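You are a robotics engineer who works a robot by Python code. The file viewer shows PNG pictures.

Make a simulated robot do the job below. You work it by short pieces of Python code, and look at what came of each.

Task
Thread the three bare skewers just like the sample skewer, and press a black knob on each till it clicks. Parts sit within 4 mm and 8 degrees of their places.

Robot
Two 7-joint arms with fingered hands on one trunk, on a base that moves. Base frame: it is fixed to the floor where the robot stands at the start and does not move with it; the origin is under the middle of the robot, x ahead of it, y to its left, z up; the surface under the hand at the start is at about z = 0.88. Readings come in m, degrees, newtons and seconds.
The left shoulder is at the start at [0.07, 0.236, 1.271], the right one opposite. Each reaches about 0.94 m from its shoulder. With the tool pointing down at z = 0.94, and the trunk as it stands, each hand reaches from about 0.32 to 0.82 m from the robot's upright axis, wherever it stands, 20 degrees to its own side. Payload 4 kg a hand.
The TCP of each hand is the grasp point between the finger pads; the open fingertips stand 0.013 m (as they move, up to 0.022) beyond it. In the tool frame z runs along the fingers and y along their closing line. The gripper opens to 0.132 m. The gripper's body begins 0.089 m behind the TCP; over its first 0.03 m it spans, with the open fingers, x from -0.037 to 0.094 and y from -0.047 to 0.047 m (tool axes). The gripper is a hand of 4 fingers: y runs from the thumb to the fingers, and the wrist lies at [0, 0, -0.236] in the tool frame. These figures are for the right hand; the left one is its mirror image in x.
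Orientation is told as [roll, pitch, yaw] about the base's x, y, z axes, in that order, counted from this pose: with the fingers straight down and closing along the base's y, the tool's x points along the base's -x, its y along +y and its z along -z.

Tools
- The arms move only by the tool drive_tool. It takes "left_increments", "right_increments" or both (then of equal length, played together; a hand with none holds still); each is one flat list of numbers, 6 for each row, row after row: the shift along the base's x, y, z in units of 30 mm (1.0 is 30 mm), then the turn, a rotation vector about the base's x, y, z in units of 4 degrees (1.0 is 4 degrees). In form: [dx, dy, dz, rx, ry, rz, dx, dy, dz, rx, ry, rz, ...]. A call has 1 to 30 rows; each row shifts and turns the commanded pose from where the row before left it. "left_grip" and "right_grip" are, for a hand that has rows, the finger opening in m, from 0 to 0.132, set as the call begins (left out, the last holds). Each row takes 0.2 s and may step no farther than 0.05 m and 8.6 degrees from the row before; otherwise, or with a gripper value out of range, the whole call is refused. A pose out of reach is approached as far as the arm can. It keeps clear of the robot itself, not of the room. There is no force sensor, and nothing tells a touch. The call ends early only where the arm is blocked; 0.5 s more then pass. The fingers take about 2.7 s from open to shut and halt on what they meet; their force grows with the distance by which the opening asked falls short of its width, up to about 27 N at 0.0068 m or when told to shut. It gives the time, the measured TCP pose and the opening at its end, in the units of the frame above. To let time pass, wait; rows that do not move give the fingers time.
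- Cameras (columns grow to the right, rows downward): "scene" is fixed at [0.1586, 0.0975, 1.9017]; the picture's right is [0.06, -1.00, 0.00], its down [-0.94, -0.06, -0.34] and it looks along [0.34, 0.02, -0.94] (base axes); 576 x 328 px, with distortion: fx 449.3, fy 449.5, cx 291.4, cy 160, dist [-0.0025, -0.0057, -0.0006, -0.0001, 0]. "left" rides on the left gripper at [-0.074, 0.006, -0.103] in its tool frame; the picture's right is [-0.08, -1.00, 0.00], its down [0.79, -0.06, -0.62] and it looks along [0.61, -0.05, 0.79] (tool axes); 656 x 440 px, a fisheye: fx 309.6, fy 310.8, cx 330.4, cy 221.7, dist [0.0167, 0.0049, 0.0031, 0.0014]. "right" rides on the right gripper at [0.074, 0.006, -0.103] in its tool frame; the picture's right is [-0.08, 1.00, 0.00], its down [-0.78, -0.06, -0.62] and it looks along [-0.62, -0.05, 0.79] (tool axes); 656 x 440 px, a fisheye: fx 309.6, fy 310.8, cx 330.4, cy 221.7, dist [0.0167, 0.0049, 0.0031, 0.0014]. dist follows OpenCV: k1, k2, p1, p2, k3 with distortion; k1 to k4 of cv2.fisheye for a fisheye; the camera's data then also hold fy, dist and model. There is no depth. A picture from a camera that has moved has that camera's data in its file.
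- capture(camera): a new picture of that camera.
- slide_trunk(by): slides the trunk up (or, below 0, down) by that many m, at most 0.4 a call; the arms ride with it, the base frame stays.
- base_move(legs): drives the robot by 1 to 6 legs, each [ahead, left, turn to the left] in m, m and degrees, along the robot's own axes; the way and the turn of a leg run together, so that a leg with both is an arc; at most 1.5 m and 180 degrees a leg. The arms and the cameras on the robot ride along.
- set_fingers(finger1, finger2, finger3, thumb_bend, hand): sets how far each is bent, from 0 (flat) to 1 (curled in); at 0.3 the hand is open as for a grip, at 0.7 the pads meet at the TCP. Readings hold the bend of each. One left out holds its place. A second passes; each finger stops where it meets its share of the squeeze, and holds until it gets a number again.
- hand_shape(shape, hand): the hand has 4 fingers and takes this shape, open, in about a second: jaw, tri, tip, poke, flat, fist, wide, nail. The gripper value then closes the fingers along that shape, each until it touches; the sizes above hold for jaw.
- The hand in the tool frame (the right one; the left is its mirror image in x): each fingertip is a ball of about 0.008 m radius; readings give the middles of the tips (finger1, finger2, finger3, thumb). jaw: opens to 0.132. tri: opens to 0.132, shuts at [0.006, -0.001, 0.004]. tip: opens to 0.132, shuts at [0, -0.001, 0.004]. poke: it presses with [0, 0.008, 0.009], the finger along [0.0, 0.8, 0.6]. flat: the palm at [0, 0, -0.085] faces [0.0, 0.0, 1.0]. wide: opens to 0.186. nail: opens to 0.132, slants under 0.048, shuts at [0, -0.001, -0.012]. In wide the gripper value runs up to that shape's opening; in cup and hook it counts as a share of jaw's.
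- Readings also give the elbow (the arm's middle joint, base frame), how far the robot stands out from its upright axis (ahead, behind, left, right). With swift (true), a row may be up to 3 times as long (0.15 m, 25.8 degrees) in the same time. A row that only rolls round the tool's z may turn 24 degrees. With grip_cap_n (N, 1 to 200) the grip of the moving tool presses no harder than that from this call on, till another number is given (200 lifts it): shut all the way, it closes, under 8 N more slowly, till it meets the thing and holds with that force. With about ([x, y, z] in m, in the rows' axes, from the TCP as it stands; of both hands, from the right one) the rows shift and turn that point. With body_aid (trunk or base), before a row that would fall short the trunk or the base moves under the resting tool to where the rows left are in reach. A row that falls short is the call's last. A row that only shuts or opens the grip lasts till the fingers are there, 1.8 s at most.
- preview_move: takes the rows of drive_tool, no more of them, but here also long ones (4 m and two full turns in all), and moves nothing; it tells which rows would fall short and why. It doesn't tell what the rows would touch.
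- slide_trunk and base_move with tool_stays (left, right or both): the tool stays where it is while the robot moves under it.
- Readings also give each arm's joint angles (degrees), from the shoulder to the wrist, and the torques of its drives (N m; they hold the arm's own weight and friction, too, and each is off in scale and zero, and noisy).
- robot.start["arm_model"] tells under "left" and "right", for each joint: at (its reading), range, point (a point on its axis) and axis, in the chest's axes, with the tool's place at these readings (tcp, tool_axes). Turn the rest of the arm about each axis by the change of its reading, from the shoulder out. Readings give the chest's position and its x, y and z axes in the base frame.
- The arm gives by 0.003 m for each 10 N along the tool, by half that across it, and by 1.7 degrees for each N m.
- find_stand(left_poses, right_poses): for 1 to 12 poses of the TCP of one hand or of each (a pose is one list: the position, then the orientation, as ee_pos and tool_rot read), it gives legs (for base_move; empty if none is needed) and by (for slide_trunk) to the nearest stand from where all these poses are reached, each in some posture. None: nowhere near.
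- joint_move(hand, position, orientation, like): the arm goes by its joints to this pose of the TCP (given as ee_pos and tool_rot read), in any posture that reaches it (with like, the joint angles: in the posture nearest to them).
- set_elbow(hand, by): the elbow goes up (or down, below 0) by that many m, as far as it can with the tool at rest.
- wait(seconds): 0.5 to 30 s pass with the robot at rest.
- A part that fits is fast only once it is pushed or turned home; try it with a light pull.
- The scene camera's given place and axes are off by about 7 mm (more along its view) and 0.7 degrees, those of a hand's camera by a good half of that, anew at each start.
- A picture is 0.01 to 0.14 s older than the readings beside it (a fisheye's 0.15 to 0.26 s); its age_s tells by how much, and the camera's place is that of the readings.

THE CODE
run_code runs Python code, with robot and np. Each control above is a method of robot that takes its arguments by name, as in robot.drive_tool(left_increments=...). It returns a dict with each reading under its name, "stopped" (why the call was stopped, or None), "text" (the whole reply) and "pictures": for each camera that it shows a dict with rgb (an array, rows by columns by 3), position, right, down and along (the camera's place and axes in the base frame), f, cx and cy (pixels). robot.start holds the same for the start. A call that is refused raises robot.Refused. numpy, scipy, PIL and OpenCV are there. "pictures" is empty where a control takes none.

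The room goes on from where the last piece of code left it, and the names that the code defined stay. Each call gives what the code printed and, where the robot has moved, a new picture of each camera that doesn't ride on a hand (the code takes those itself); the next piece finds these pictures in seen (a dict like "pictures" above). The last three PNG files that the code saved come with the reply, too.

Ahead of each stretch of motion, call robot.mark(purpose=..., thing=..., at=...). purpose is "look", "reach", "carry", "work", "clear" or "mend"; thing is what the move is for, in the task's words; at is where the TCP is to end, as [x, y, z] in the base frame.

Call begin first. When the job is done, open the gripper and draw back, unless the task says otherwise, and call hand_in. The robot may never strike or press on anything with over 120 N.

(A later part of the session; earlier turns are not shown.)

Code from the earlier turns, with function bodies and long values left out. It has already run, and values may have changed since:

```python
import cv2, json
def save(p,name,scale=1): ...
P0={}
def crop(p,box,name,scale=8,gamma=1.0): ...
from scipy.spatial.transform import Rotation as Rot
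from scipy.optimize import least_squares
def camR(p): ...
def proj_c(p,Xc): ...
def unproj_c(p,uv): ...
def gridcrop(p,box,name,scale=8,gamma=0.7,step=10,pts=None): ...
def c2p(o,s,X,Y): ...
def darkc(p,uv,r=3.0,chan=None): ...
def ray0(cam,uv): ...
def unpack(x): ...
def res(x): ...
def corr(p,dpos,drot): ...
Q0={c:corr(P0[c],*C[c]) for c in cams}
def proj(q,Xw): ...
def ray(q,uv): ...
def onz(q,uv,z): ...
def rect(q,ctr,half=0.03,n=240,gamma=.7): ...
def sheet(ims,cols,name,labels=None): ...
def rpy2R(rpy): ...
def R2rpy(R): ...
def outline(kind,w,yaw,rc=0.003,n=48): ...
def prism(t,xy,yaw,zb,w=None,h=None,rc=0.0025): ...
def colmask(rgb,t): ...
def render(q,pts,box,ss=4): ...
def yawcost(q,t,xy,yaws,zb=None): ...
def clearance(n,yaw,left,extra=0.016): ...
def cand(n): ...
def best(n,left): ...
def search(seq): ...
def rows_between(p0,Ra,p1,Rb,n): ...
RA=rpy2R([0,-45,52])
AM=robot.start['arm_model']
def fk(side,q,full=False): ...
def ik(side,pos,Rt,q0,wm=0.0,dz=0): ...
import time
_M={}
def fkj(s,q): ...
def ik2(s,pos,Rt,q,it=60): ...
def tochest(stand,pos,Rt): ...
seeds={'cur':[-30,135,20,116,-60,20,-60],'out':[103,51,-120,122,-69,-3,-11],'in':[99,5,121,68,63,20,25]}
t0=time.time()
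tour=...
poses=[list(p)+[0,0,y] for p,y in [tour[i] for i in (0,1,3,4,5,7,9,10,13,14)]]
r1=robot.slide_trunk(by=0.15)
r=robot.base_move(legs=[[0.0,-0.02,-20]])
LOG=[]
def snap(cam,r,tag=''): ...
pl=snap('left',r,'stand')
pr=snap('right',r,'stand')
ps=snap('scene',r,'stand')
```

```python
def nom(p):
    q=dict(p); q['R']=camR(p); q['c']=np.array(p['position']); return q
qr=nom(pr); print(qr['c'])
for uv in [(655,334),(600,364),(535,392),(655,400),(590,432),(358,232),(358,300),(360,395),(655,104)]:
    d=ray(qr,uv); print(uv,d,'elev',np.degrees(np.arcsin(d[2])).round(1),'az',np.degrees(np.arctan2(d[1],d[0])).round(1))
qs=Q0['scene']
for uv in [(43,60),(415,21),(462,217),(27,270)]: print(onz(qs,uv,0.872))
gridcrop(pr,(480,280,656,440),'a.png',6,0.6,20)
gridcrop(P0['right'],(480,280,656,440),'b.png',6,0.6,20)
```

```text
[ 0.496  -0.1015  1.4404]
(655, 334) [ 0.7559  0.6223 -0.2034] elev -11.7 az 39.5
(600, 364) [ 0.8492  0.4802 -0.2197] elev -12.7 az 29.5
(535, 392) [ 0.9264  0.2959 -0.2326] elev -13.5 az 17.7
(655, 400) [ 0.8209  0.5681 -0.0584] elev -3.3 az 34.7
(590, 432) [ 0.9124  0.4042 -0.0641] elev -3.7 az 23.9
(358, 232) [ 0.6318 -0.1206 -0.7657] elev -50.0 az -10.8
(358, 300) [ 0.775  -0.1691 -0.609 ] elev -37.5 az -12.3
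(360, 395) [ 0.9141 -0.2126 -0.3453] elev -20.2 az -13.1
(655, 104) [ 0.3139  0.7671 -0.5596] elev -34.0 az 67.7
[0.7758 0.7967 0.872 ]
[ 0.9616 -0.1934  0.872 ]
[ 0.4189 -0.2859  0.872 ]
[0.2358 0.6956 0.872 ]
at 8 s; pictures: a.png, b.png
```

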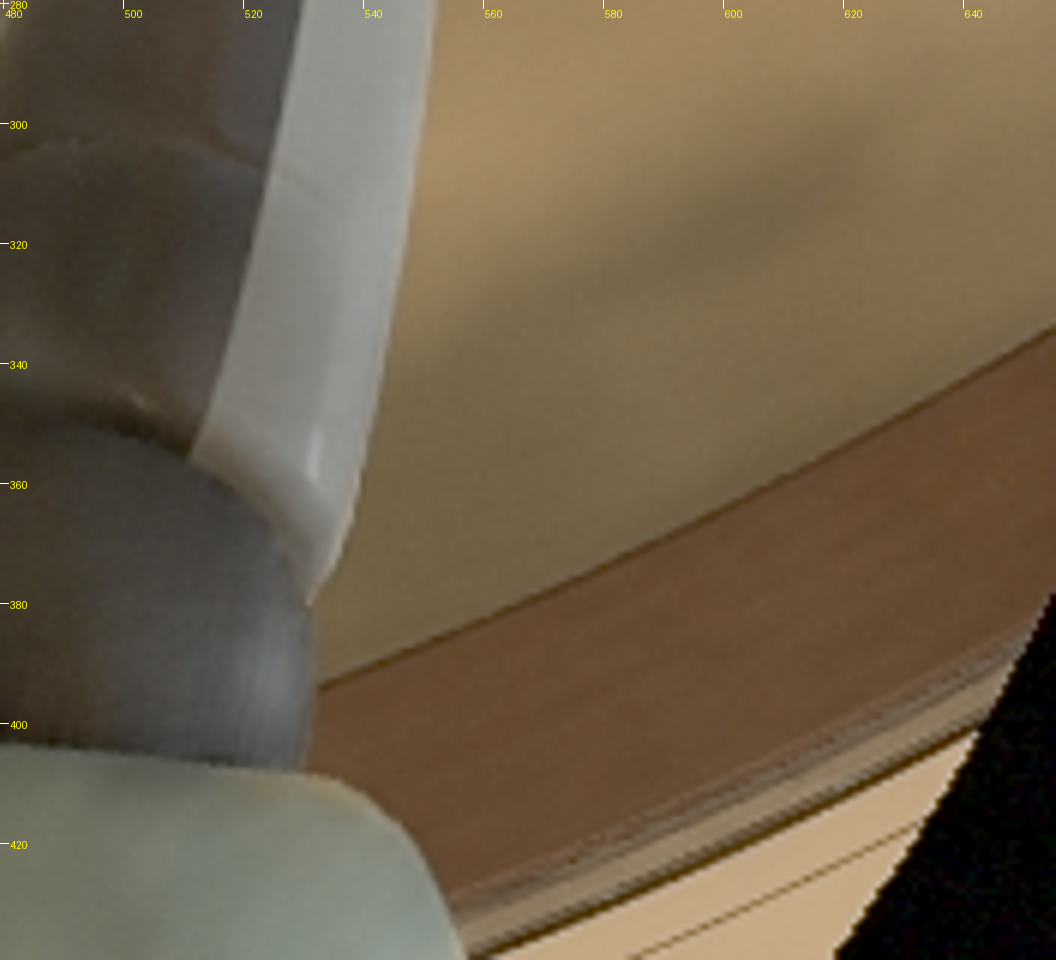

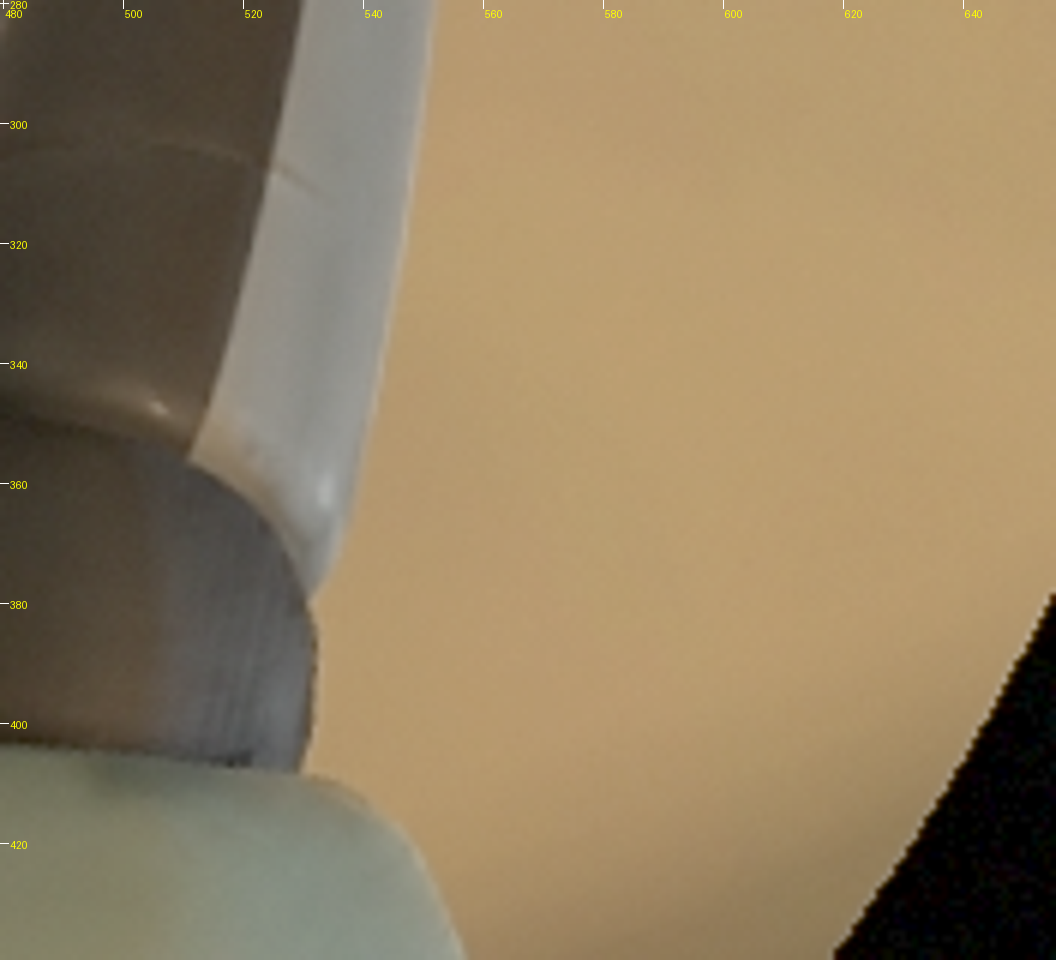

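```python
from scipy.interpolate import PchipInterpolator
ST={'r':r}
def cur(side='left'):
    r=ST['r']; return np.array(r[side+'_ee_pos']),rpy2R(r[side+'_tool_rot'])
def smooth_path(pts,rad=0.03,n=400):
    # polyline with rounded corners
    pts=[np.array(p,float) for p in pts]; out=[pts[0]]
    for i in range(1,len(pts)-1):
        a,b,c=pts[i-1],pts[i],pts[i+1]; la=np.linalg.norm(b-a); lb=np.linalg.norm(c-b)
        ra=rad[i-1] if np.ndim(rad) else rad
        d1=min(ra,la*(.5 if i>1 else .8)); d2=min(ra,lb*(.5 if i<len(pts)-2 else .8))
        p0=b+(a-b)/la*d1; p2=b+(c-b)/lb*d2
        for t in np.linspace(0,1,20): out.append((1-t)**2*p0+2*t*(1-t)*b+t*t*p2)
    out.append(pts[-1]); out=np.array(out)
    s=np.r_[0,np.cumsum(np.linalg.norm(np.diff(out,axis=0),axis=1))]
    return out,s
def plan(p0,Ra,pts,Rb,vmax=0.04,wmax=7.5,rad=0.03,n=None,rot=(0,1),ramp=2.5):
    path,s=smooth_path([p0]+list(pts),rad); L=s[-1]
    rv=Rot.from_matrix(Rb@Ra.T).as_rotvec(); ang=np.degrees(np.linalg.norm(rv))
    for N in ([n] if n else range(1,31)):
        k=np.arange(N)+.5; w=np.minimum(1,np.minimum(k,N-k)/ramp); f=np.r_[0,np.cumsum(w)]/w.sum()
        g=np.clip((f-rot[0])/(rot[1]-rot[0]),0,1)
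        if np.diff(f).max()*L<=vmax and np.diff(g).max()*ang<=wmax: break
    P=np.stack([np.interp(f*L,s,path[:,i]) for i in range(3)],1)
    return np.c_[np.diff(P,axis=0)/.03,np.outer(np.diff(g),np.degrees(rv))/4]
def fl(rows): return [float(v) for v in np.asarray(rows).ravel()]
pL,RL=cur('left'); pR,RR=cur('right')
tour2=[([.4225,.253,.893],100),([.46,.1,1.045],100),([.533,-.183,1.045],100),([.533,-.183,.93],100),([.533,-.183,1.045],100),([.46,.1,1.045],100),([.3726,.327,.95],61),([.3726,.327,.893],61),([.576,.505,.893],100),([.651,.257,.893],100)]
rows=[];p,R_=pL,RL
for k,(pp,y) in enumerate(tour2):
    rows+=rows_between(p,R_,pp,rpy2R([0,0,y]),5 if k==0 else 2); p,R_=np.array(pp),rpy2R([0,0,y])
print(robot.preview_move(left_increments=rows)['text'])
PARK=[0.385,-0.345,1.04]
print(robot.preview_move(right_increments=fl(plan(pR,RR,[PARK],RA)))['text'])
print(ik2('right',*tochest((0,-.014,-14.2,.15),PARK,RA),r['right_joint angles'],80))
```

```text
left hand would fall short: row 5, 6, 8, 9, 10, 11, 12, 13, 14, 15, 21, 22, 23 (row 5: joint 1, 2 at its end (1 is at the shoulder); short by 0.023 m and 6.0 degrees; another posture of the arm reaches the last pose; with body_aid the robot looks for a place from which the rows are in reach)
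left fingertips at the last pose, as now bent (base frame): [[0.545, 0.262, 0.905], [0.576, 0.244, 0.889], [0.553, 0.217, 0.906], [0.724, 0.27, 0.89]]
every row is in reach
right fingertips at the last pose, as now bent (base frame): [[0.316, -0.31, 1.02], [0.326, -0.297, 1.037], [0.336, -0.284, 1.053], [0.442, -0.389, 1.037]]
(array([  72.82  ,   80.0602, -102.8325,  119.4277,  -26.9772,    7.8682,  -33.3106]), np.float64(1.4946834900704541e-16), np.float64(24.57230410290674))
at 8 s; pictures: scene
```

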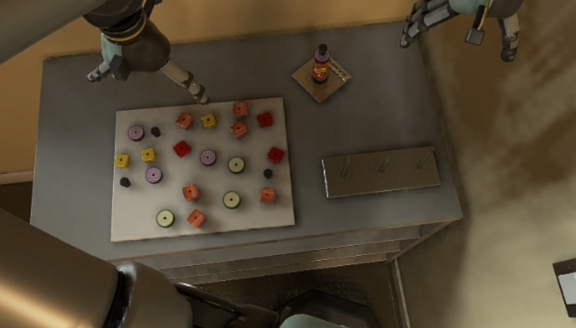

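```python
STAND=(-0.003,-.014,-14.2,.1485)
def toworld(p):
    x,y,h,dz=STAND; Rz=Rot.from_euler('z',h,degrees=True).as_matrix(); return (np.atleast_2d(p)+[0.005,0,1.272+dz])@Rz.T+[x,y,0]
nW=np.array([np.cos(np.radians(10.6)),np.sin(np.radians(10.6)),0])
def jpath(q0,q1):
    for t in np.linspace(0,1,9):
        p,R,J,Pp=fkj('left',q0+(q1-q0)*t); w=toworld(Pp[5])[0]; tc=toworld(p)[0]; cam=toworld(p+R@[-.094,0,-.11])[0]
        print(round(t,2),'tcp',tc.round(3),'wrist n,z',(w@nW).round(3),w[2].round(3),'cam n,z',(cam@nW).round(3),cam[2].round(3),'elbow',toworld(Pp[3])[0].round(2))
qc=np.array(r['left_joint angles'])
qt,e,m=ik2('left',*tochest(STAND,[.4225,.253,.99],rpy2R([0,0,100])),seeds['out'],80); print(qt,e,m)
jpath(qc,qt)
qm,e,m=ik2('left',*tochest(STAND,[.47,.32,1.13],rpy2R([0,0,25])),qc,12); print(qm,e,m)
jpath(qm,qt)
```

```text
[  89.1701   76.5896 -114.8612  126.1148  -68.9325  -14.7468  -19.0025] 1.7554167342883506e-16 15.06748857604805
0.0 tcp [0.499 0.327 1.27 ] wrist n,z 0.55 1.507 cam n,z 0.636 1.381 elbow [0.23 0.45 1.64]
0.12 tcp [0.482 0.374 1.236] wrist n,z 0.537 1.472 cam n,z 0.634 1.348 elbow [0.2  0.48 1.6 ]
0.25 tcp [0.462 0.394 1.188] wrist n,z 0.522 1.424 cam n,z 0.614 1.297 elbow [0.18 0.51 1.56]
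0.38 tcp [0.446 0.387 1.136] wrist n,z 0.509 1.37 cam n,z 0.585 1.238 elbow [0.18 0.53 1.51]
0.5 tcp [0.434 0.36  1.087] wrist n,z 0.499 1.321 cam n,z 0.555 1.183 elbow [0.19 0.53 1.47]
0.62 tcp [0.426 0.323 1.048] wrist n,z 0.491 1.28 cam n,z 0.527 1.14 elbow [0.21 0.53 1.43]
0.75 tcp [0.42  0.287 1.018] wrist n,z 0.482 1.252 cam n,z 0.501 1.112 elbow [0.24 0.52 1.41]
0.88 tcp [0.418 0.261 0.999] wrist n,z 0.472 1.234 cam n,z 0.479 1.1 elbow [0.27 0.51 1.4 ]
1.0 tcp [0.422 0.253 0.99 ] wrist n,z 0.462 1.226 cam n,z 0.463 1.1 elbow [0.31 0.49 1.41]
[ -14.4337  117.0449   -1.0952  124.3745  -61.4465   12.5231 -100.0465] 9.614813431917819e-17 19.625502724468248
0.0 tcp [0.47 0.32 1.13] wrist n,z 0.521 1.366 cam n,z 0.612 1.24 elbow [0.27 0.48 1.57]
0.12 tcp [0.455 0.349 1.114] wrist n,z 0.508 1.35 cam n,z 0.591 1.224 elbow [0.23 0.5  1.54]
0.25 tcp [0.439 0.357 1.089] wrist n,z 0.495 1.325 cam n,z 0.562 1.195 elbow [0.21 0.52 1.51]
0.38 tcp [0.425 0.346 1.06 ] wrist n,z 0.483 1.296 cam n,z 0.533 1.162 elbow [0.21 0.53 1.48]
0.5 tcp [0.416 0.322 1.034] wrist n,z 0.475 1.268 cam n,z 0.507 1.131 elbow [0.21 0.53 1.44]
0.62 tcp [0.41  0.294 1.013] wrist n,z 0.469 1.247 cam n,z 0.488 1.108 elbow [0.23 0.53 1.42]
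0.75 tcp [0.409 0.268 0.998] wrist n,z 0.465 1.233 cam n,z 0.473 1.095 elbow [0.25 0.52 1.4 ]
0.88 tcp [0.413 0.253 0.991] wrist n,z 0.463 1.226 cam n,z 0.465 1.093 elbow [0.28 0.5  1.4 ]
1.0 tcp [0.422 0.253 0.99 ] wrist n,z 0.462 1.226 cam n,z 0.463 1.1 elbow [0.31 0.49 1.41]
at 8 s; pictures: none, as the robot has not moved
```

```python
def drive(**k):
    r=robot.drive_tool(**k); ST['r']=r
    if r['stopped']: print('STOPPED',r['stopped'])
    return r
robot.mark(purpose='clear',thing='right hand, away from above the skewers',at=PARK)
r=drive(right_increments=fl(plan(pR,RR,[PARK],RA,vmax=.04)))
print(r['right_ee_pos'],r['right_tool_rot'],r['right_joint angles'],r['right_elbow'],r['chest position'],list(r['pictures'].keys()))
if not r['stopped']:
    robot.mark(purpose='reach',thing='zucchini slice',at=[0.4225,0.2531,0.894])
    r=robot.joint_move(hand='left',position=[.4225,.253,1.0],orientation=[0,0,100],like=[float(v) for v in qt]); ST['r']=r; print(r['text'])
pl=snap('left',r,'preZ2'); pr=snap('right',r,'park')
save(pl,'a.png',2); save(pr,'b.png',2)
```

```text
STOPPED stopped in row 2 (right hand): the arm was blocked; the commanded pose is now the measured one
[0.5635, -0.1268, 1.3342] [-0.4, -0.3, -13.1] [128.8, -6.3, -117.8, 62.2, -82.6, 48.0, 60.8] [0.2918, -0.2619, 1.6237] [0.0018, -0.0111, 1.4205] []
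at 9 s; pictures: scene, a.png, b.png
```

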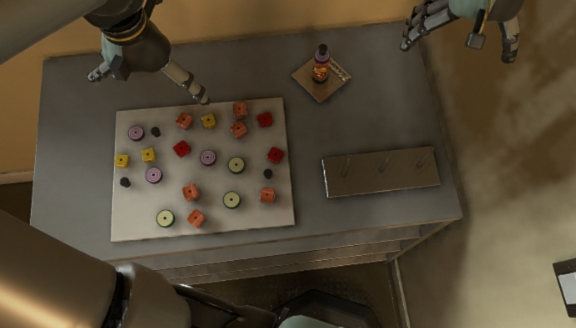

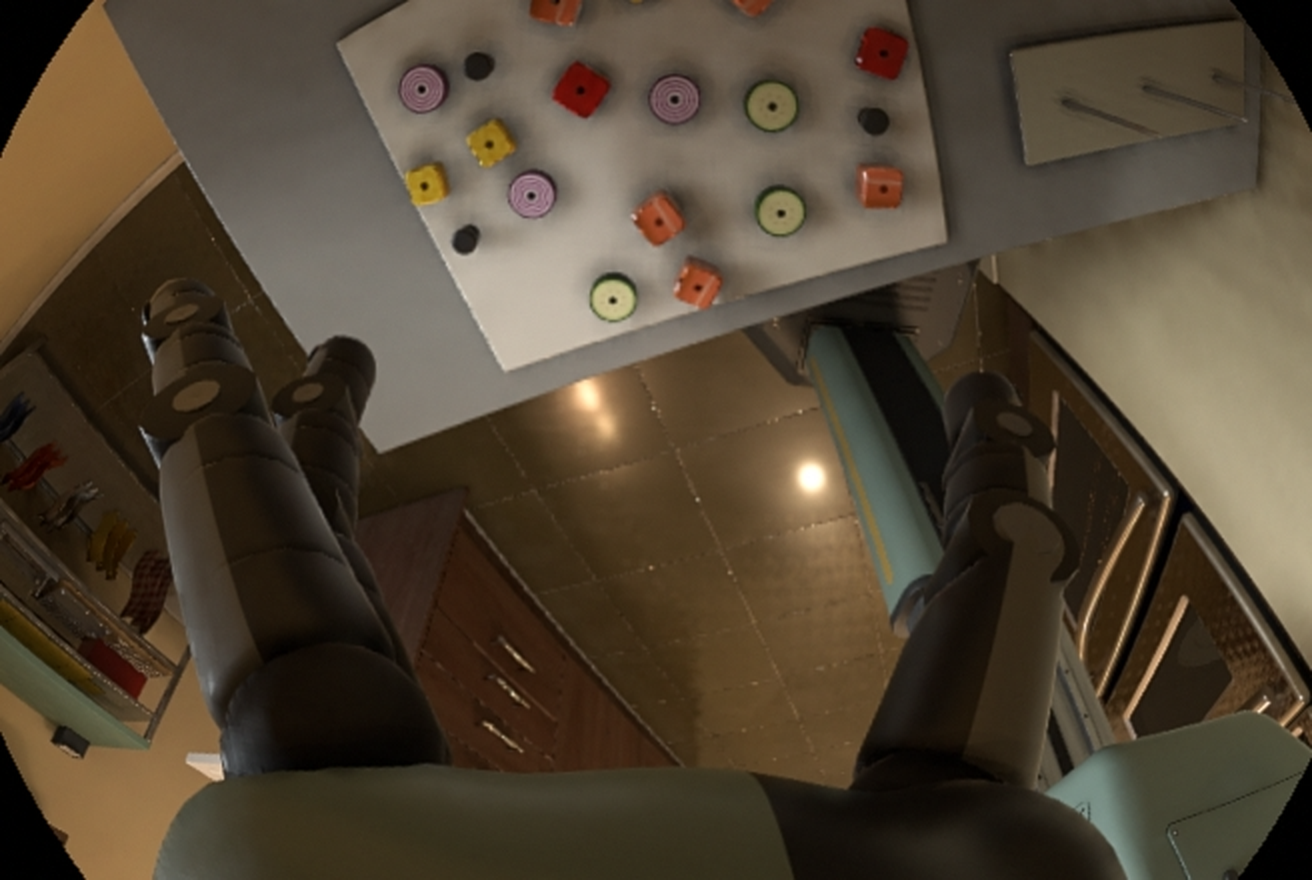

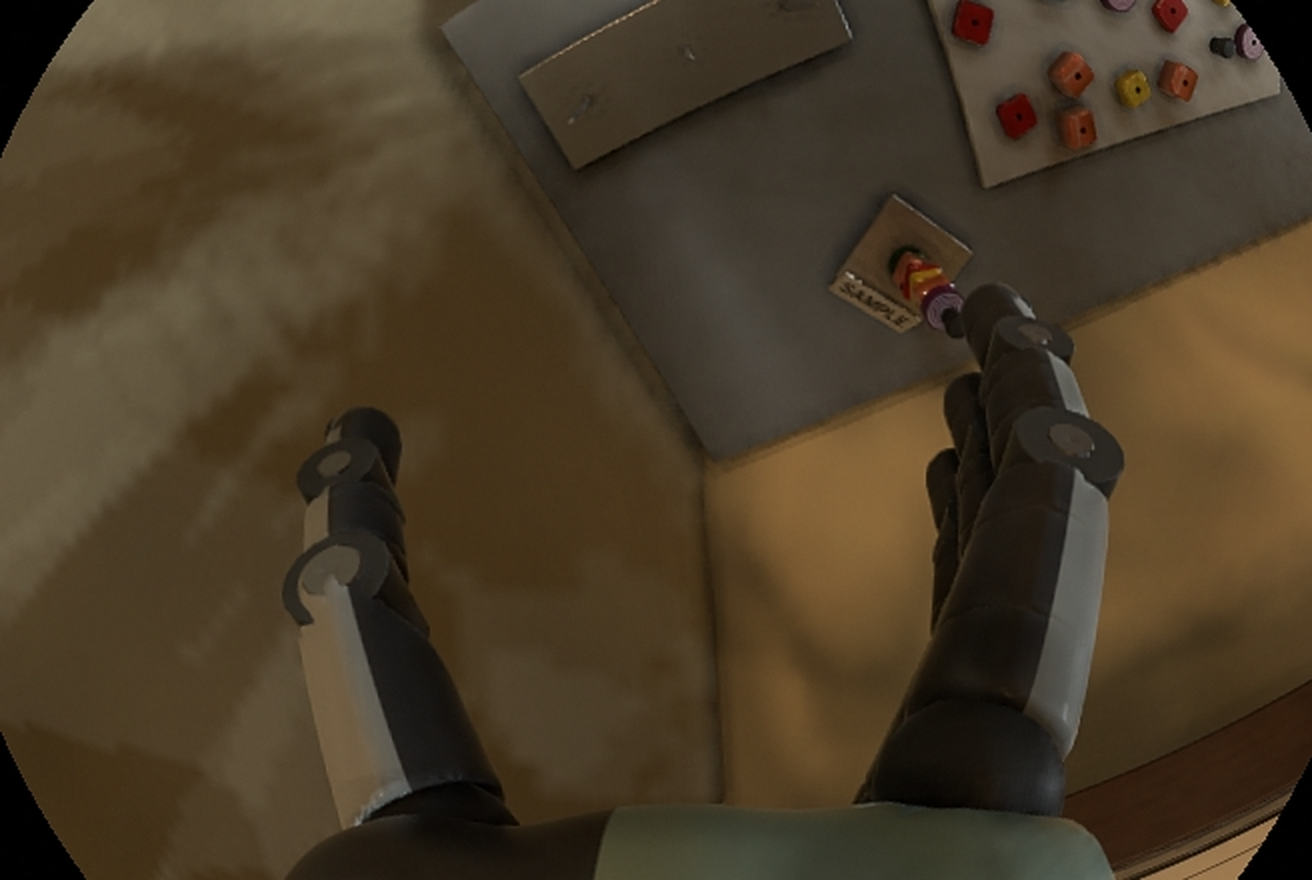

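```python
print(r['text'])
mW=np.array([-np.sin(np.radians(10.6)),np.cos(np.radians(10.6)),0])
CHp=np.array(r['chest position']); CHa=np.array(r['chest axes']).T
def spheres(side,q):
    p,R,J,Pp=fkj(side,q); sg=1 if side=='right' else -1; L=[];rad=[]
    for t in np.linspace(0.3,1,5): L.append(Pp[1]*(1-t)+Pp[3]*t); rad.append(.055)
    for t in np.linspace(.25,1,4): L.append(Pp[3]*(1-t)+Pp[4]*t); rad.append(.052)
    L.append(Pp[5]); rad.append(.06)
    for v,ra in [((0,0,-.17),.05),((0,0,-.11),.055),((.075*sg,0,-.105),.025),((-.06*sg,0,-.13),.025),((0,.074,0),.035),((0,-.075,0),.015),((0,.06,-.05),.035),((0,-.06,-.05),.02)]: L.append(p+R@v); rad.append(ra)
    return np.array(L)@CHa.T+CHp,np.array(rad),CHa@p+CHp,CHa@R
def boxd(P,lo,hi):
    Q=np.c_[P@nW,P@mW,P[:,2]]; d=np.maximum(np.array(lo)-Q,Q-np.array(hi)); return np.linalg.norm(np.maximum(d,0),axis=1)+np.minimum(d.max(1),0)
def clear(side,q):
    P,rad,_,_=spheres(side,q)
    wall=(P@mW+.363-rad).min(); cab=(boxd(P,[.62,-1,1.33],[2,2,3])-rad).min(); cnt=(boxd(P,[.355,-1,0],[2,.7,.885])-rad).min()
    rk=(boxd(P,[.46,-.31,0],[.52,-.07,1.02])-rad).min()
    body=(np.where(P[:,2]<1.55,np.linalg.norm(P[:,:2]-CHp[:2],axis=1)-.11,1)-rad)[3:].min()
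    return np.array([wall,cab,cnt,rk,body])
qR=np.array(r['right_joint angles']); print(clear('right',qR),spheres('right',qR)[2])
def tc(pos,Rt): return CHa.T@(np.array(pos)-CHp),CHa.T@Rt
# left arm at far skewer
for z in (1.045,.93):
    q,e,m=ik2('left',*tc([.533,-.183,z],rpy2R([0,0,100])),[104,10,-121,80,-62,10,16],80); print(q.round(0),e,m,clear('left',q)); print(spheres('left',q)[0][[4,8,9]])
rng=np.random.default_rng(1); rgR=_M['right'][5]
for pos,rpy in [([.28,-.17,.98],[0,-35,10]),([.28,-.15,.98],[0,-45,15]),([.27,-.15,.95],[0,-55,10]),([.28,-.1,.98],[0,-45,30]),([.28,-.2,.98],[0,-45,20])]:
    out=[]
    for k in range(12):
        q,e,m=ik2('right',*tc(pos,rpy2R(rpy)),rng.uniform(rgR[:,0],rgR[:,1]),60)
        if e<.002 and all(np.abs(q-o).max()>12 for o in out): out.append(q); print(pos,rpy,q.round(0),round(m),clear('right',q).round(3))
```

```text
time: 8.7
left_ee_pos: [0.5042, 0.331, 1.2661]
left_tool_rot: [-0.1, 0.0, -14.1]
left_grip_width: 0.132
left_shape: tip
left_bend: [0.01, 0.3, 0.01, 0.3]
left_fingertips: [[-0.0227, 0.1008, -0.0111], [0.0001, 0.0739, 0.0046], [0.0238, 0.101, -0.0109], [-0.0004, -0.0761, 0.0045]]
left_joint angles: [-4.5, 128.4, 4.3, 116.3, -69.7, 33.1, -144.6]
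left_joint torques: [9.85, 16.75, 9.36, -3.5, 0.1, 0.03, -0.03]
left_elbow: [0.2369, 0.4511, 1.6344]
right_ee_pos: [0.5635, -0.1268, 1.3342]
right_tool_rot: [-0.4, -0.3, -13.1]
right_grip_width: 0.1318
right_shape: jaw
right_bend: [0.3, 0.3, 0.3, 0.3]
right_fingertips: [[0.0225, 0.0739, 0.0052], [0.0, 0.0737, 0.0049], [-0.0231, 0.074, 0.005], [-0.0001, -0.0746, 0.0042]]
right_joint angles: [128.8, -6.3, -117.8, 62.2, -82.6, 48.0, 60.8]
right_joint torques: [24.99, 10.22, 5.59, -5.11, -0.04, 0.16, 0.03]
right_elbow: [0.2918, -0.2619, 1.6237]
right joints allow a turn about the tool's z of: [110.0, -270.0]
trunk travel left (down, up): [-0.9, 0.04]
robot x, y, heading: [-0.0031, -0.0142, -14.2]
stands out: [0.628, 0.288, 0.594, 0.295]
chest position: [0.0018, -0.0111, 1.4205]
chest axes: [[0.9699, -0.2436, -0.0021], [0.2436, 0.9699, -0.003], [0.0028, 0.0024, 1.0]]
stopped in row 2 (right hand): the arm was blocked; the commanded pose is now the measured one
[-0.0023  0.0153  0.4154  0.2823  0.3584] [ 0.5588 -0.1288  1.3357]
[ 100.   -4. -121.   72.  -62.   19.   12.] 7.17664138283192e-16 19.449106963376764 [0.0001 0.0785 0.125  0.0154 0.2334]
[[ 0.4429  0.0686  1.4673]
 [ 0.5073 -0.1821  1.3555]
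 [ 0.5331 -0.1829  1.2813]]
[  83.   -6. -118.   57.  -63.    8.    1.] 6.23767582529608e-16 17.167422672019455 [ 0.0001  0.1088  0.01   -0.035   0.2248]
[[ 0.4355  0.0553  1.3642]
 [ 0.5224 -0.1846  1.2441]
 [ 0.5331 -0.1829  1.1663]]
[0.28, -0.17, 0.98] [0, -35, 10] [  73.   34. -127.  141.  -38.  -78.   51.] 3 [-0.224  0.422  0.111  0.18   0.063]
[0.28, -0.17, 0.98] [0, -35, 10] [  67.   35. -119.  141.  -54.  -78.   60.] 3 [-0.222  0.427  0.111  0.18   0.063]
[0.28, -0.17, 0.98] [0, -35, 10] [ -18.   31.  -59.  141.   62.  -64. -115.] 3 [-0.053  0.428  0.111  0.18   0.017]
[0.28, -0.15, 0.98] [0, -45, 15] [  73.   15. -136.  139.  -67.  -92.   92.] 5 [-0.146  0.344  0.113  0.183  0.046]
[0.28, -0.15, 0.98] [0, -45, 15] [ -48.   13.  -25.  140.    8.  -46. -105.] 4 [0.065 0.449 0.113 0.183 0.03 ]
[0.28, -0.15, 0.98] [0, -45, 15] [-10.  44. -72. 139.  50. -49. -92.] 5 [-0.132  0.449  0.113  0.183  0.042]
[0.28, -0.15, 0.98] [0, -45, 15] [159. 140. 121. 139.  41. -48. -95.] 5 [-0.095  0.449  0.113  0.183  0.04 ]
[0.28, -0.15, 0.98] [0, -45, 15] [-23.  39. -58. 139.  40. -48. -95.] 5 [-0.089  0.449  0.113  0.183  0.039]
[0.28, -0.15, 0.98] [0, -45, 15] [  2.  46. -87. 139.  59. -50. -90.] 5 [-0.16   0.449  0.113  0.183  0.045]
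[0.27, -0.15, 0.95] [0, -55, 10] [-48.  22. -33. 131.  19. -22. -99.] 13 [0.043 0.497 0.098 0.186 0.019]
[0.27, -0.15, 0.95] [0, -55, 10] [-10.  44. -82. 129.  59. -28. -87.] 15 [-0.128  0.497  0.098  0.186  0.019]
[0.27, -0.15, 0.95] [0, -55, 10] [155. 140. 116. 130.  46. -26. -90.] 7 [-0.087  0.497  0.098  0.186  0.019]
[0.27, -0.15, 0.95] [0, -55, 10] [-21.  42. -69. 130.  50. -27. -89.] 14 [-0.1    0.497  0.098  0.186  0.019]
[0.28, -0.1, 0.98] [0, -45, 30] [  41.   44. -124.  137.   51.  -54.  -67.] 7 [-0.218  0.438  0.105  0.163  0.048]
[0.28, -0.1, 0.98] [0, -45, 30] [-45.   8. -19. 138. -18. -51. -99.] 6 [0.07  0.438 0.105 0.163 0.048]
[0.28, -0.2, 0.98] [0, -45, 20] [159. 123. 131. 141.  17. -44. -67.] 3 [-0.177  0.456  0.125  0.195  0.104]
[0.28, -0.2, 0.98] [0, -45, 20] [-46.  15.  -4. 140. -29. -45. -79.] 4 [0.012 0.456 0.125 0.195 0.104]
[0.28, -0.2, 0.98] [0, -45, 20] [-20.  57. -50. 141.  18. -44. -67.] 3 [-0.179  0.456  0.125  0.195  0.104]
at 9 s; pictures: none, as the robot has not moved
```

```python
def tri_tool(obs):
    A=np.zeros((3,3));b=np.zeros(3)
    for ee,rpy,uv in obs:
        Rt=rpy2R(rpy); c=Rt.T@(qs['c']-np.array(ee)); d=Rt.T@ray(qs,uv); M=np.eye(3)-np.outer(d,d); A+=M; b+=M@c
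    return np.linalg.solve(A,b)
print('box',tri_tool([([0.4066,0.4576,1.1158],[-.1,0,0],(207/3,510/3)),([0.5046,0.3315,1.2661],[-.1,0,-14],(360/3,203/3))]))
ql=nom(LOG[0])
for uv in [(515,166),(500,142),(490,190),(372,166),(400,192),(232,247),(585,247),(525,280)]:
    print(uv,onz(ql,uv,0.0),(onz(ql,uv,0.0)@mW).round(3))
gridcrop(LOG[0],(360,110,656,440),'a.png',4,0.55,20)
gridcrop(P0['scene'],(0,60,170,200),'b.png',7,0.55,20)
gridcrop(LOG[2],(60,0,230,120),'c.png',7,0.55,20)
```

```text
box [ 0.0417  0.0003 -0.1191]
(515, 166) [-0.2701 -0.5749  0.    ] -0.515
(500, 142) [-0.1147 -0.4575  0.    ] -0.429
(490, 190) [-0.4109 -0.4326  0.    ] -0.35
(372, 166) [-0.1698  0.2339  0.    ] 0.261
(400, 192) [-0.3475  0.0991 -0.    ] 0.161
(232, 247) [-0.5754  1.1355  0.    ] 1.222
(585, 247) [-1.0703 -1.4355  0.    ] -1.214
(525, 280) [-1.3157 -0.9159  0.    ] -0.658
at 9 s; pictures: a.png, b.png, c.png
```

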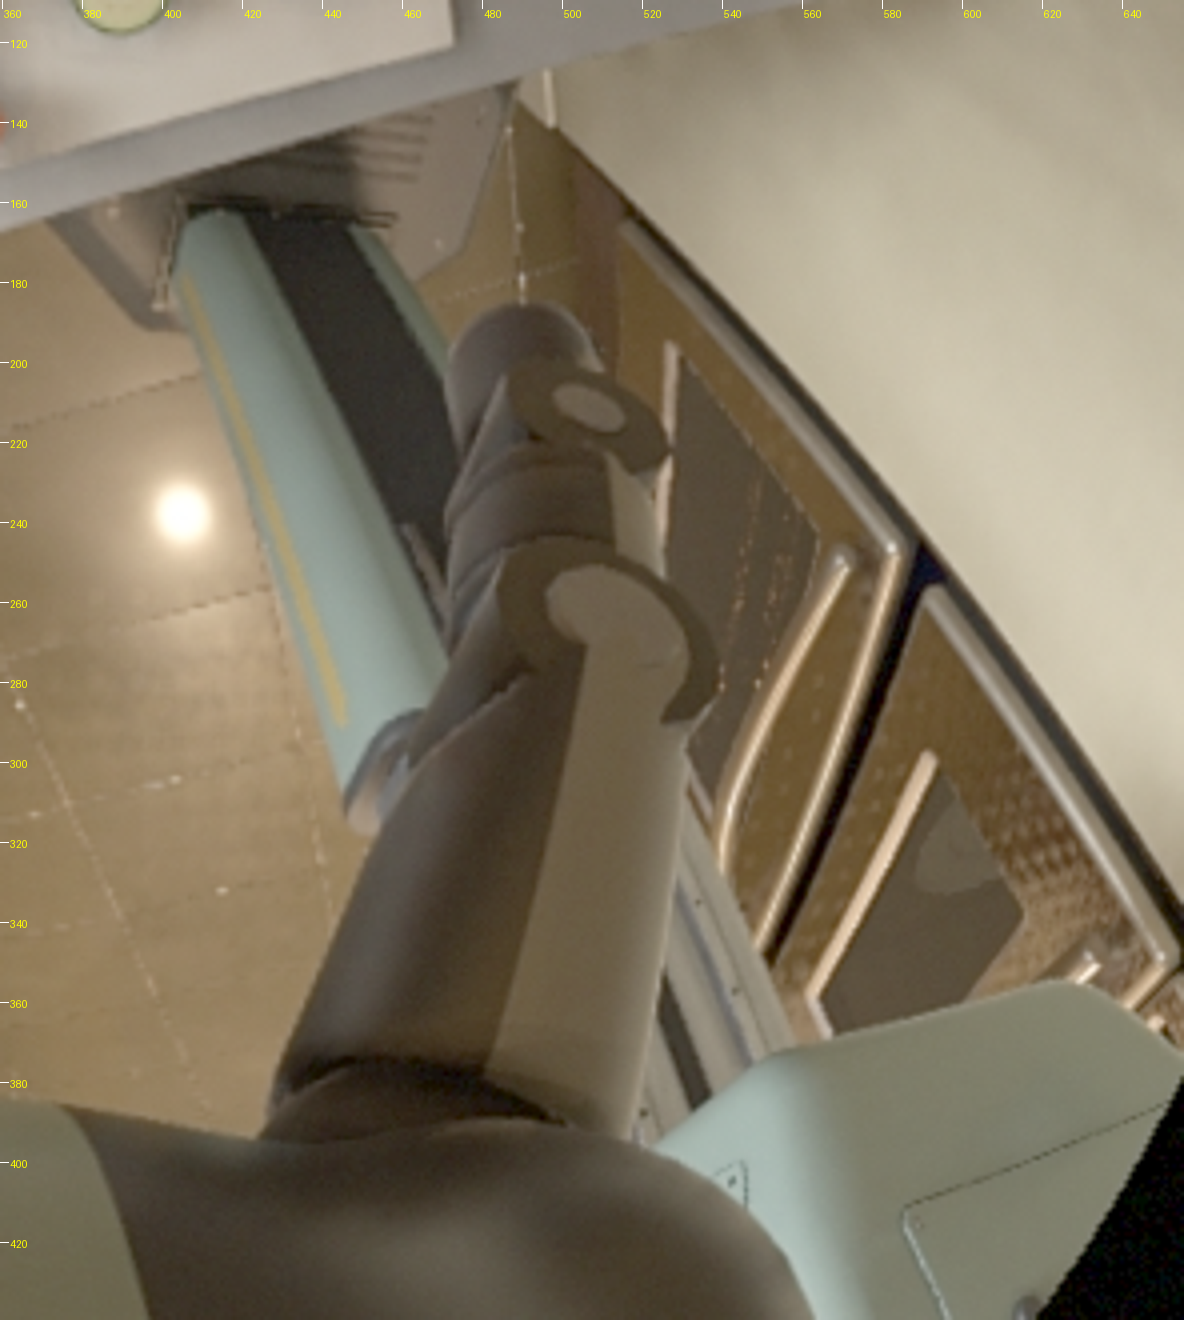

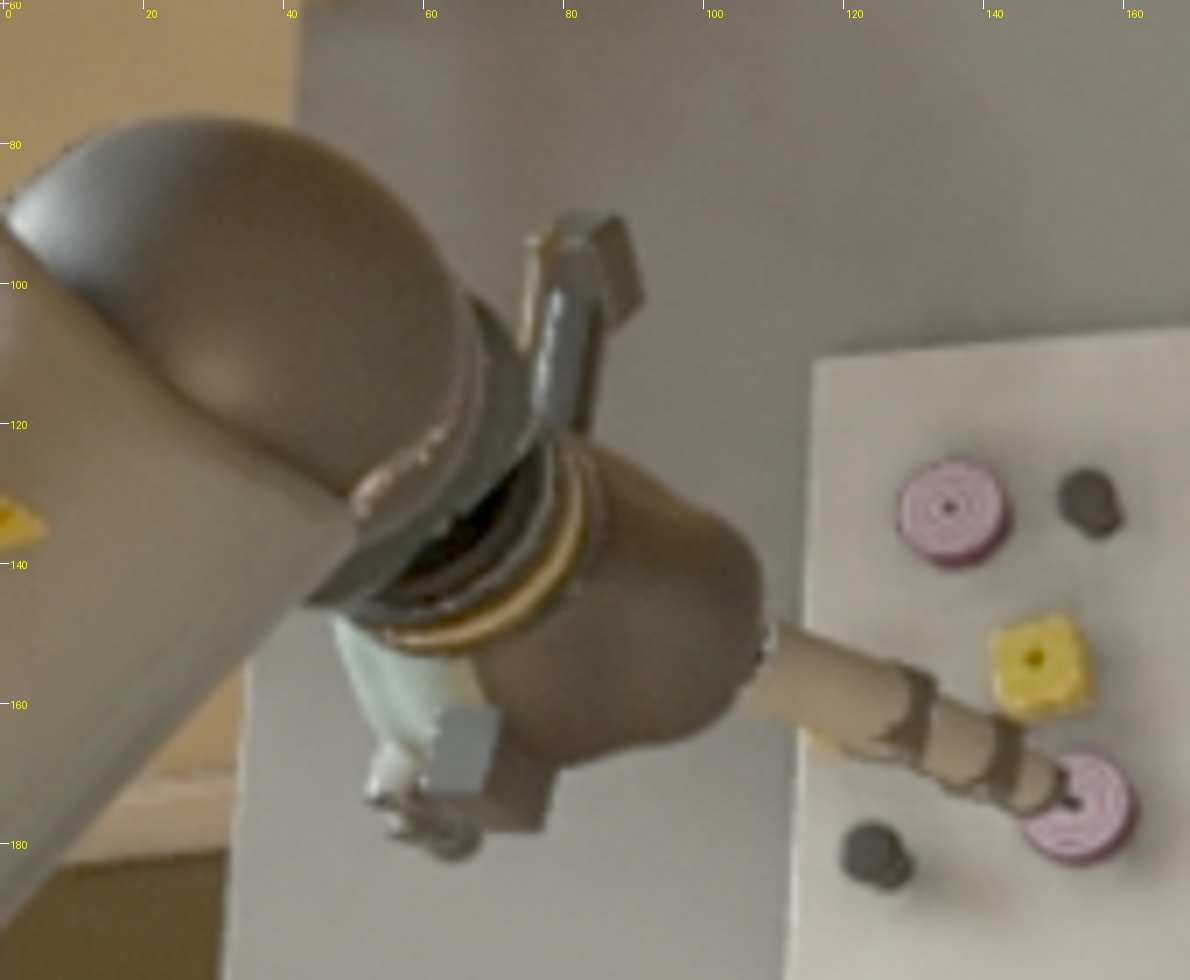

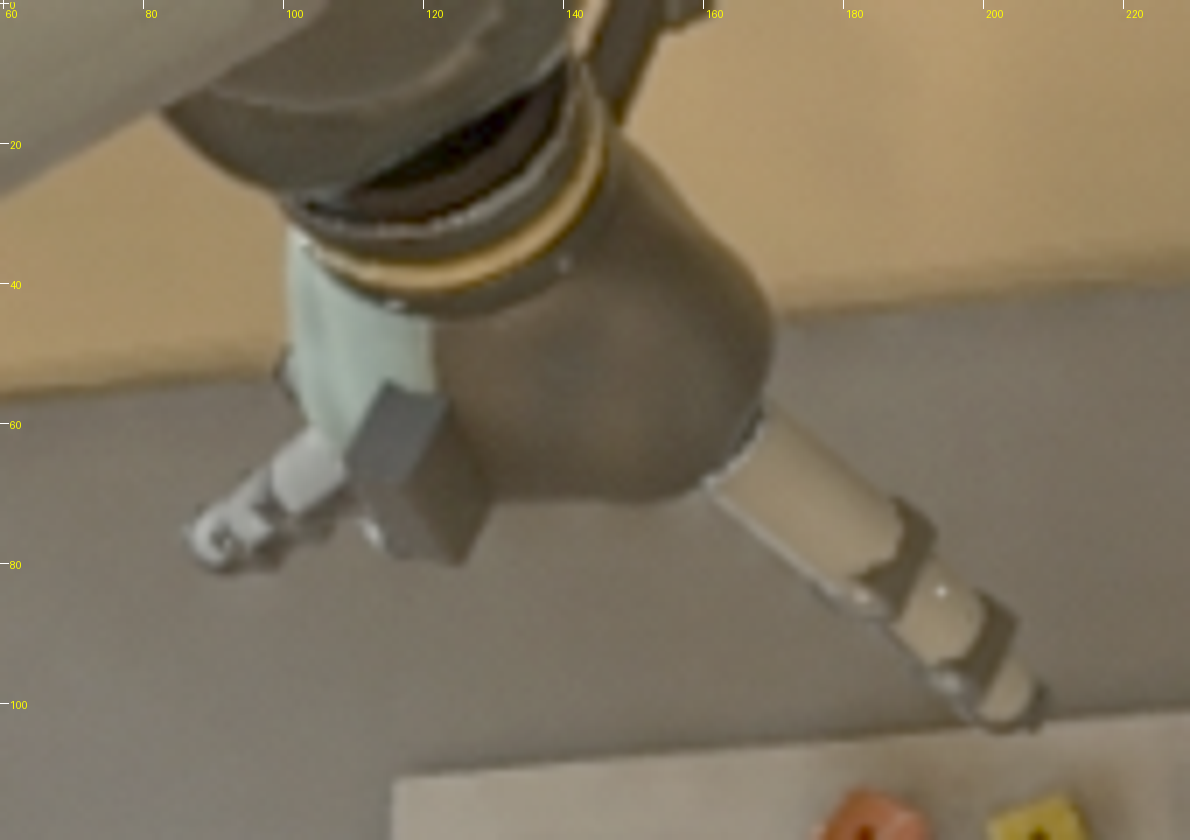

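```python
def spheres(side,q):
    p,R,J,Pp=fkj(side,q); sg=1 if side=='right' else -1; L=[];rad=[]
    for t in np.linspace(0.3,1,5): L.append(Pp[1]*(1-t)+Pp[3]*t); rad.append(.055)
    for t in np.linspace(.25,1,4): L.append(Pp[3]*(1-t)+Pp[4]*t); rad.append(.052)
    L.append(Pp[5]); rad.append(.058)
    for v,ra in [((0,0,-.17),.05),((0,0,-.11),.05),((.075*sg,0,-.105),.025),((-.04*sg,0,-.12),.02),((0,.074,0),.035),((0,-.075,0),.015),((0,.06,-.05),.035),((0,-.06,-.05),.02)]: L.append(p+R@v); rad.append(ra)
    return np.array(L)@CHa.T+CHp,np.array(rad),CHa@p+CHp,CHa@R
CAMR=np.array([[-0.0776,-0.7846,-0.6151],[0.997,-0.0624,-0.0461],[-0.0022,-0.6168,0.7871]])
def clr_all(q,P=None,rad=None):
    if P is None: P,rad,_,_=spheres('right',q)
    wall=P@mW+.363-rad; cab=boxd(P,[.62,-1,1.33],[2,2,3])-rad; cnt=boxd(P,[.355,-1,0],[2,.7,.91])-rad
    rk=boxd(P,[.46,-.31,0],[.52,-.07,1.02])-rad
    Pc=(P-CHp)@CHa; d=np.maximum(np.array([-.15,-.13,-.28])-Pc,Pc-np.array([.12,.13,.1])); tor=np.linalg.norm(np.maximum(d,0),axis=1)+np.minimum(d.max(1),0)-rad
    col=np.where(P[:,2]<1.3,np.linalg.norm(Pc[:,:2]-[-.04,0],axis=1)-.11,1)-rad
    back=P@nW+.17-rad
    return wall,cab,cnt,rk,tor[2:],col[2:],back
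def endres(q):
    P,rad,p,R=spheres('right',q); c=clr_all(q,P,rad); rr=[]
    for v,mg in zip(c,[.045,.05,.04,.05,.03,.03,0]): rr+=list(np.maximum(mg-v,0)*100)
    rr+=list(np.maximum(P@nW+rad-.315,0)*100)
    cam=p+R@[.074,.006,-.103]; Rc=R@CAMR
    for T in ([.5,-.005,1.0],[.533,-.183,1.0],[.5,-.005,.89],[.533,-.183,.89]):
        d=Rc.T@(np.array(T)-cam); uv=proj_c(P0['right'],d)[0]
        rr+=[max(0,abs(uv[0]-330)-125)/25,max(0,uv[1]-370)/25,max(0,20-uv[1])/25]
    rr+=[(cam[2]-1.03)*5,np.linalg.norm(cam[:2]-[.517,-.094])*1.5]
    rr+=list(np.maximum(10-np.minimum(q-rgR[:,0],rgR[:,1]-q),0)/5)
    return np.array(rr)
sols=[]; rng=np.random.default_rng(2)
for k in range(30):
    q0=rng.uniform(rgR[:,0],rgR[:,1]); q0[0]=rng.uniform(-20,40); q0[1]=0
    s=least_squares(endres,q0,bounds=(rgR[:,0],rgR[:,1]),max_nfev=60,x_scale=30); sols.append((s.cost,s.x))
sols.sort(key=lambda a:a[0])
for cst,q in sols[:10]:
    P,rad,p,R=spheres('right',q); print(round(cst,2),q.round(0),p.round(3),R2rpy(R).round(0),'cam',(p+R@[.074,.006,-.103]).round(2),'elb',P[4].round(2),[round(v.min(),3) for v in clr_all(q)])
```

```text
0.11 [-14.   8. -27. 130. -43. -96. -53.] [ 0.323 -0.148  0.961] [ -7. -19.  21.] cam [ 0.22 -0.17  1.03] elb [-0.06 -0.28  1.08] [np.float64(0.045), np.float64(0.376), np.float64(0.051), np.float64(0.145), np.float64(0.03), np.float64(0.102), np.float64(0.008)]
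0.12 [-15.   8. -23. 131. -74. -77. -13.] [ 0.305 -0.088  0.967] [ 12. -27.   8.] cam [ 0.2  -0.12  1.02] elb [-0.06 -0.28  1.08] [np.float64(0.045), np.float64(0.409), np.float64(0.066), np.float64(0.145), np.float64(0.037), np.float64(0.105), np.float64(0.002)]
0.14 [-17.   2. -13.  65. -74.  72.  -2.] [ 0.31  -0.107  1.016] [149.  39. -23.] cam [ 0.19 -0.12  1.  ] elb [-0.06 -0.25  1.08] [np.float64(0.045), np.float64(0.415), np.float64(0.079), np.float64(0.145), np.float64(0.058), np.float64(0.082), np.float64(0.009)]
0.15 [-18.   2. -34.  68.  -9.  89.  60.] [ 0.31  -0.08   1.017] [173.  40.  -2.] cam [ 0.19 -0.1   0.99] elb [-0.07 -0.23  1.08] [np.float64(0.065), np.float64(0.422), np.float64(0.089), np.float64(0.145), np.float64(0.049), np.float64(0.03), np.float64(0.001)]
0.15 [-18.  -2. -23.  62. -32.  92.  53.] [ 0.316 -0.113  1.005] [-171.   42.    9.] cam [ 0.19 -0.12  0.98] elb [-0.06 -0.21  1.08] [np.float64(0.07), np.float64(0.435), np.float64(0.079), np.float64(0.145), np.float64(0.03), np.float64(0.031), np.float64(0.016)]
0.36 [ -13.    3.  -38.   42.   74.   86. -162.] [ 0.29  -0.181  0.905] [-128.   40.   78.] cam [ 0.19 -0.26  0.9 ] elb [-0.04 -0.24  1.08] [np.float64(0.045), np.float64(0.534), np.float64(0.04), np.float64(0.145), np.float64(0.05), np.float64(0.03), np.float64(0.027)]
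0.47 [-21.  -4.  -5.  61. -68.  33. -49.] [0.292 0.002 0.884] [101.  -0. -50.] cam [ 0.17 -0.01  0.87] elb [-0.08 -0.21  1.09] [np.float64(0.072), np.float64(0.473), np.float64(0.04), np.float64(0.147), np.float64(0.03), np.float64(0.042), np.float64(-0.0)]
0.5 [-18.   4. -16.  49. -30.  80. 110.] [ 0.3  -0.18  0.86] [-120.   38.   78.] cam [ 0.2  -0.25  0.86] elb [-0.07 -0.26  1.08] [np.float64(0.045), np.float64(0.548), np.float64(0.04), np.float64(0.145), np.float64(0.063), np.float64(0.07), np.float64(-0.0)]
0.5 [ -2.   3. -37.  26. -70. 105.  76.] [ 0.283 -0.137  0.882] [-120.   26.   83.] cam [ 0.19 -0.22  0.86] elb [ 0.02 -0.26  1.07] [np.float64(0.049), np.float64(0.54), np.float64(0.04), np.float64(0.145), np.float64(0.052), np.float64(0.029), np.float64(0.079)]
0.56 [-10.   2. -32.  38. -27.  95. -18.] [ 0.286 -0.106  0.881] [123.  12. -69.] cam [ 0.17 -0.06  0.85] elb [-0.02 -0.25  1.07] [np.float64(0.058), np.float64(0.52), np.float64(0.04), np.float64(0.145), np.float64(0.049), np.float64(0.03), np.float64(0.046)]
at 9 s; pictures: none, as the robot has not moved
```

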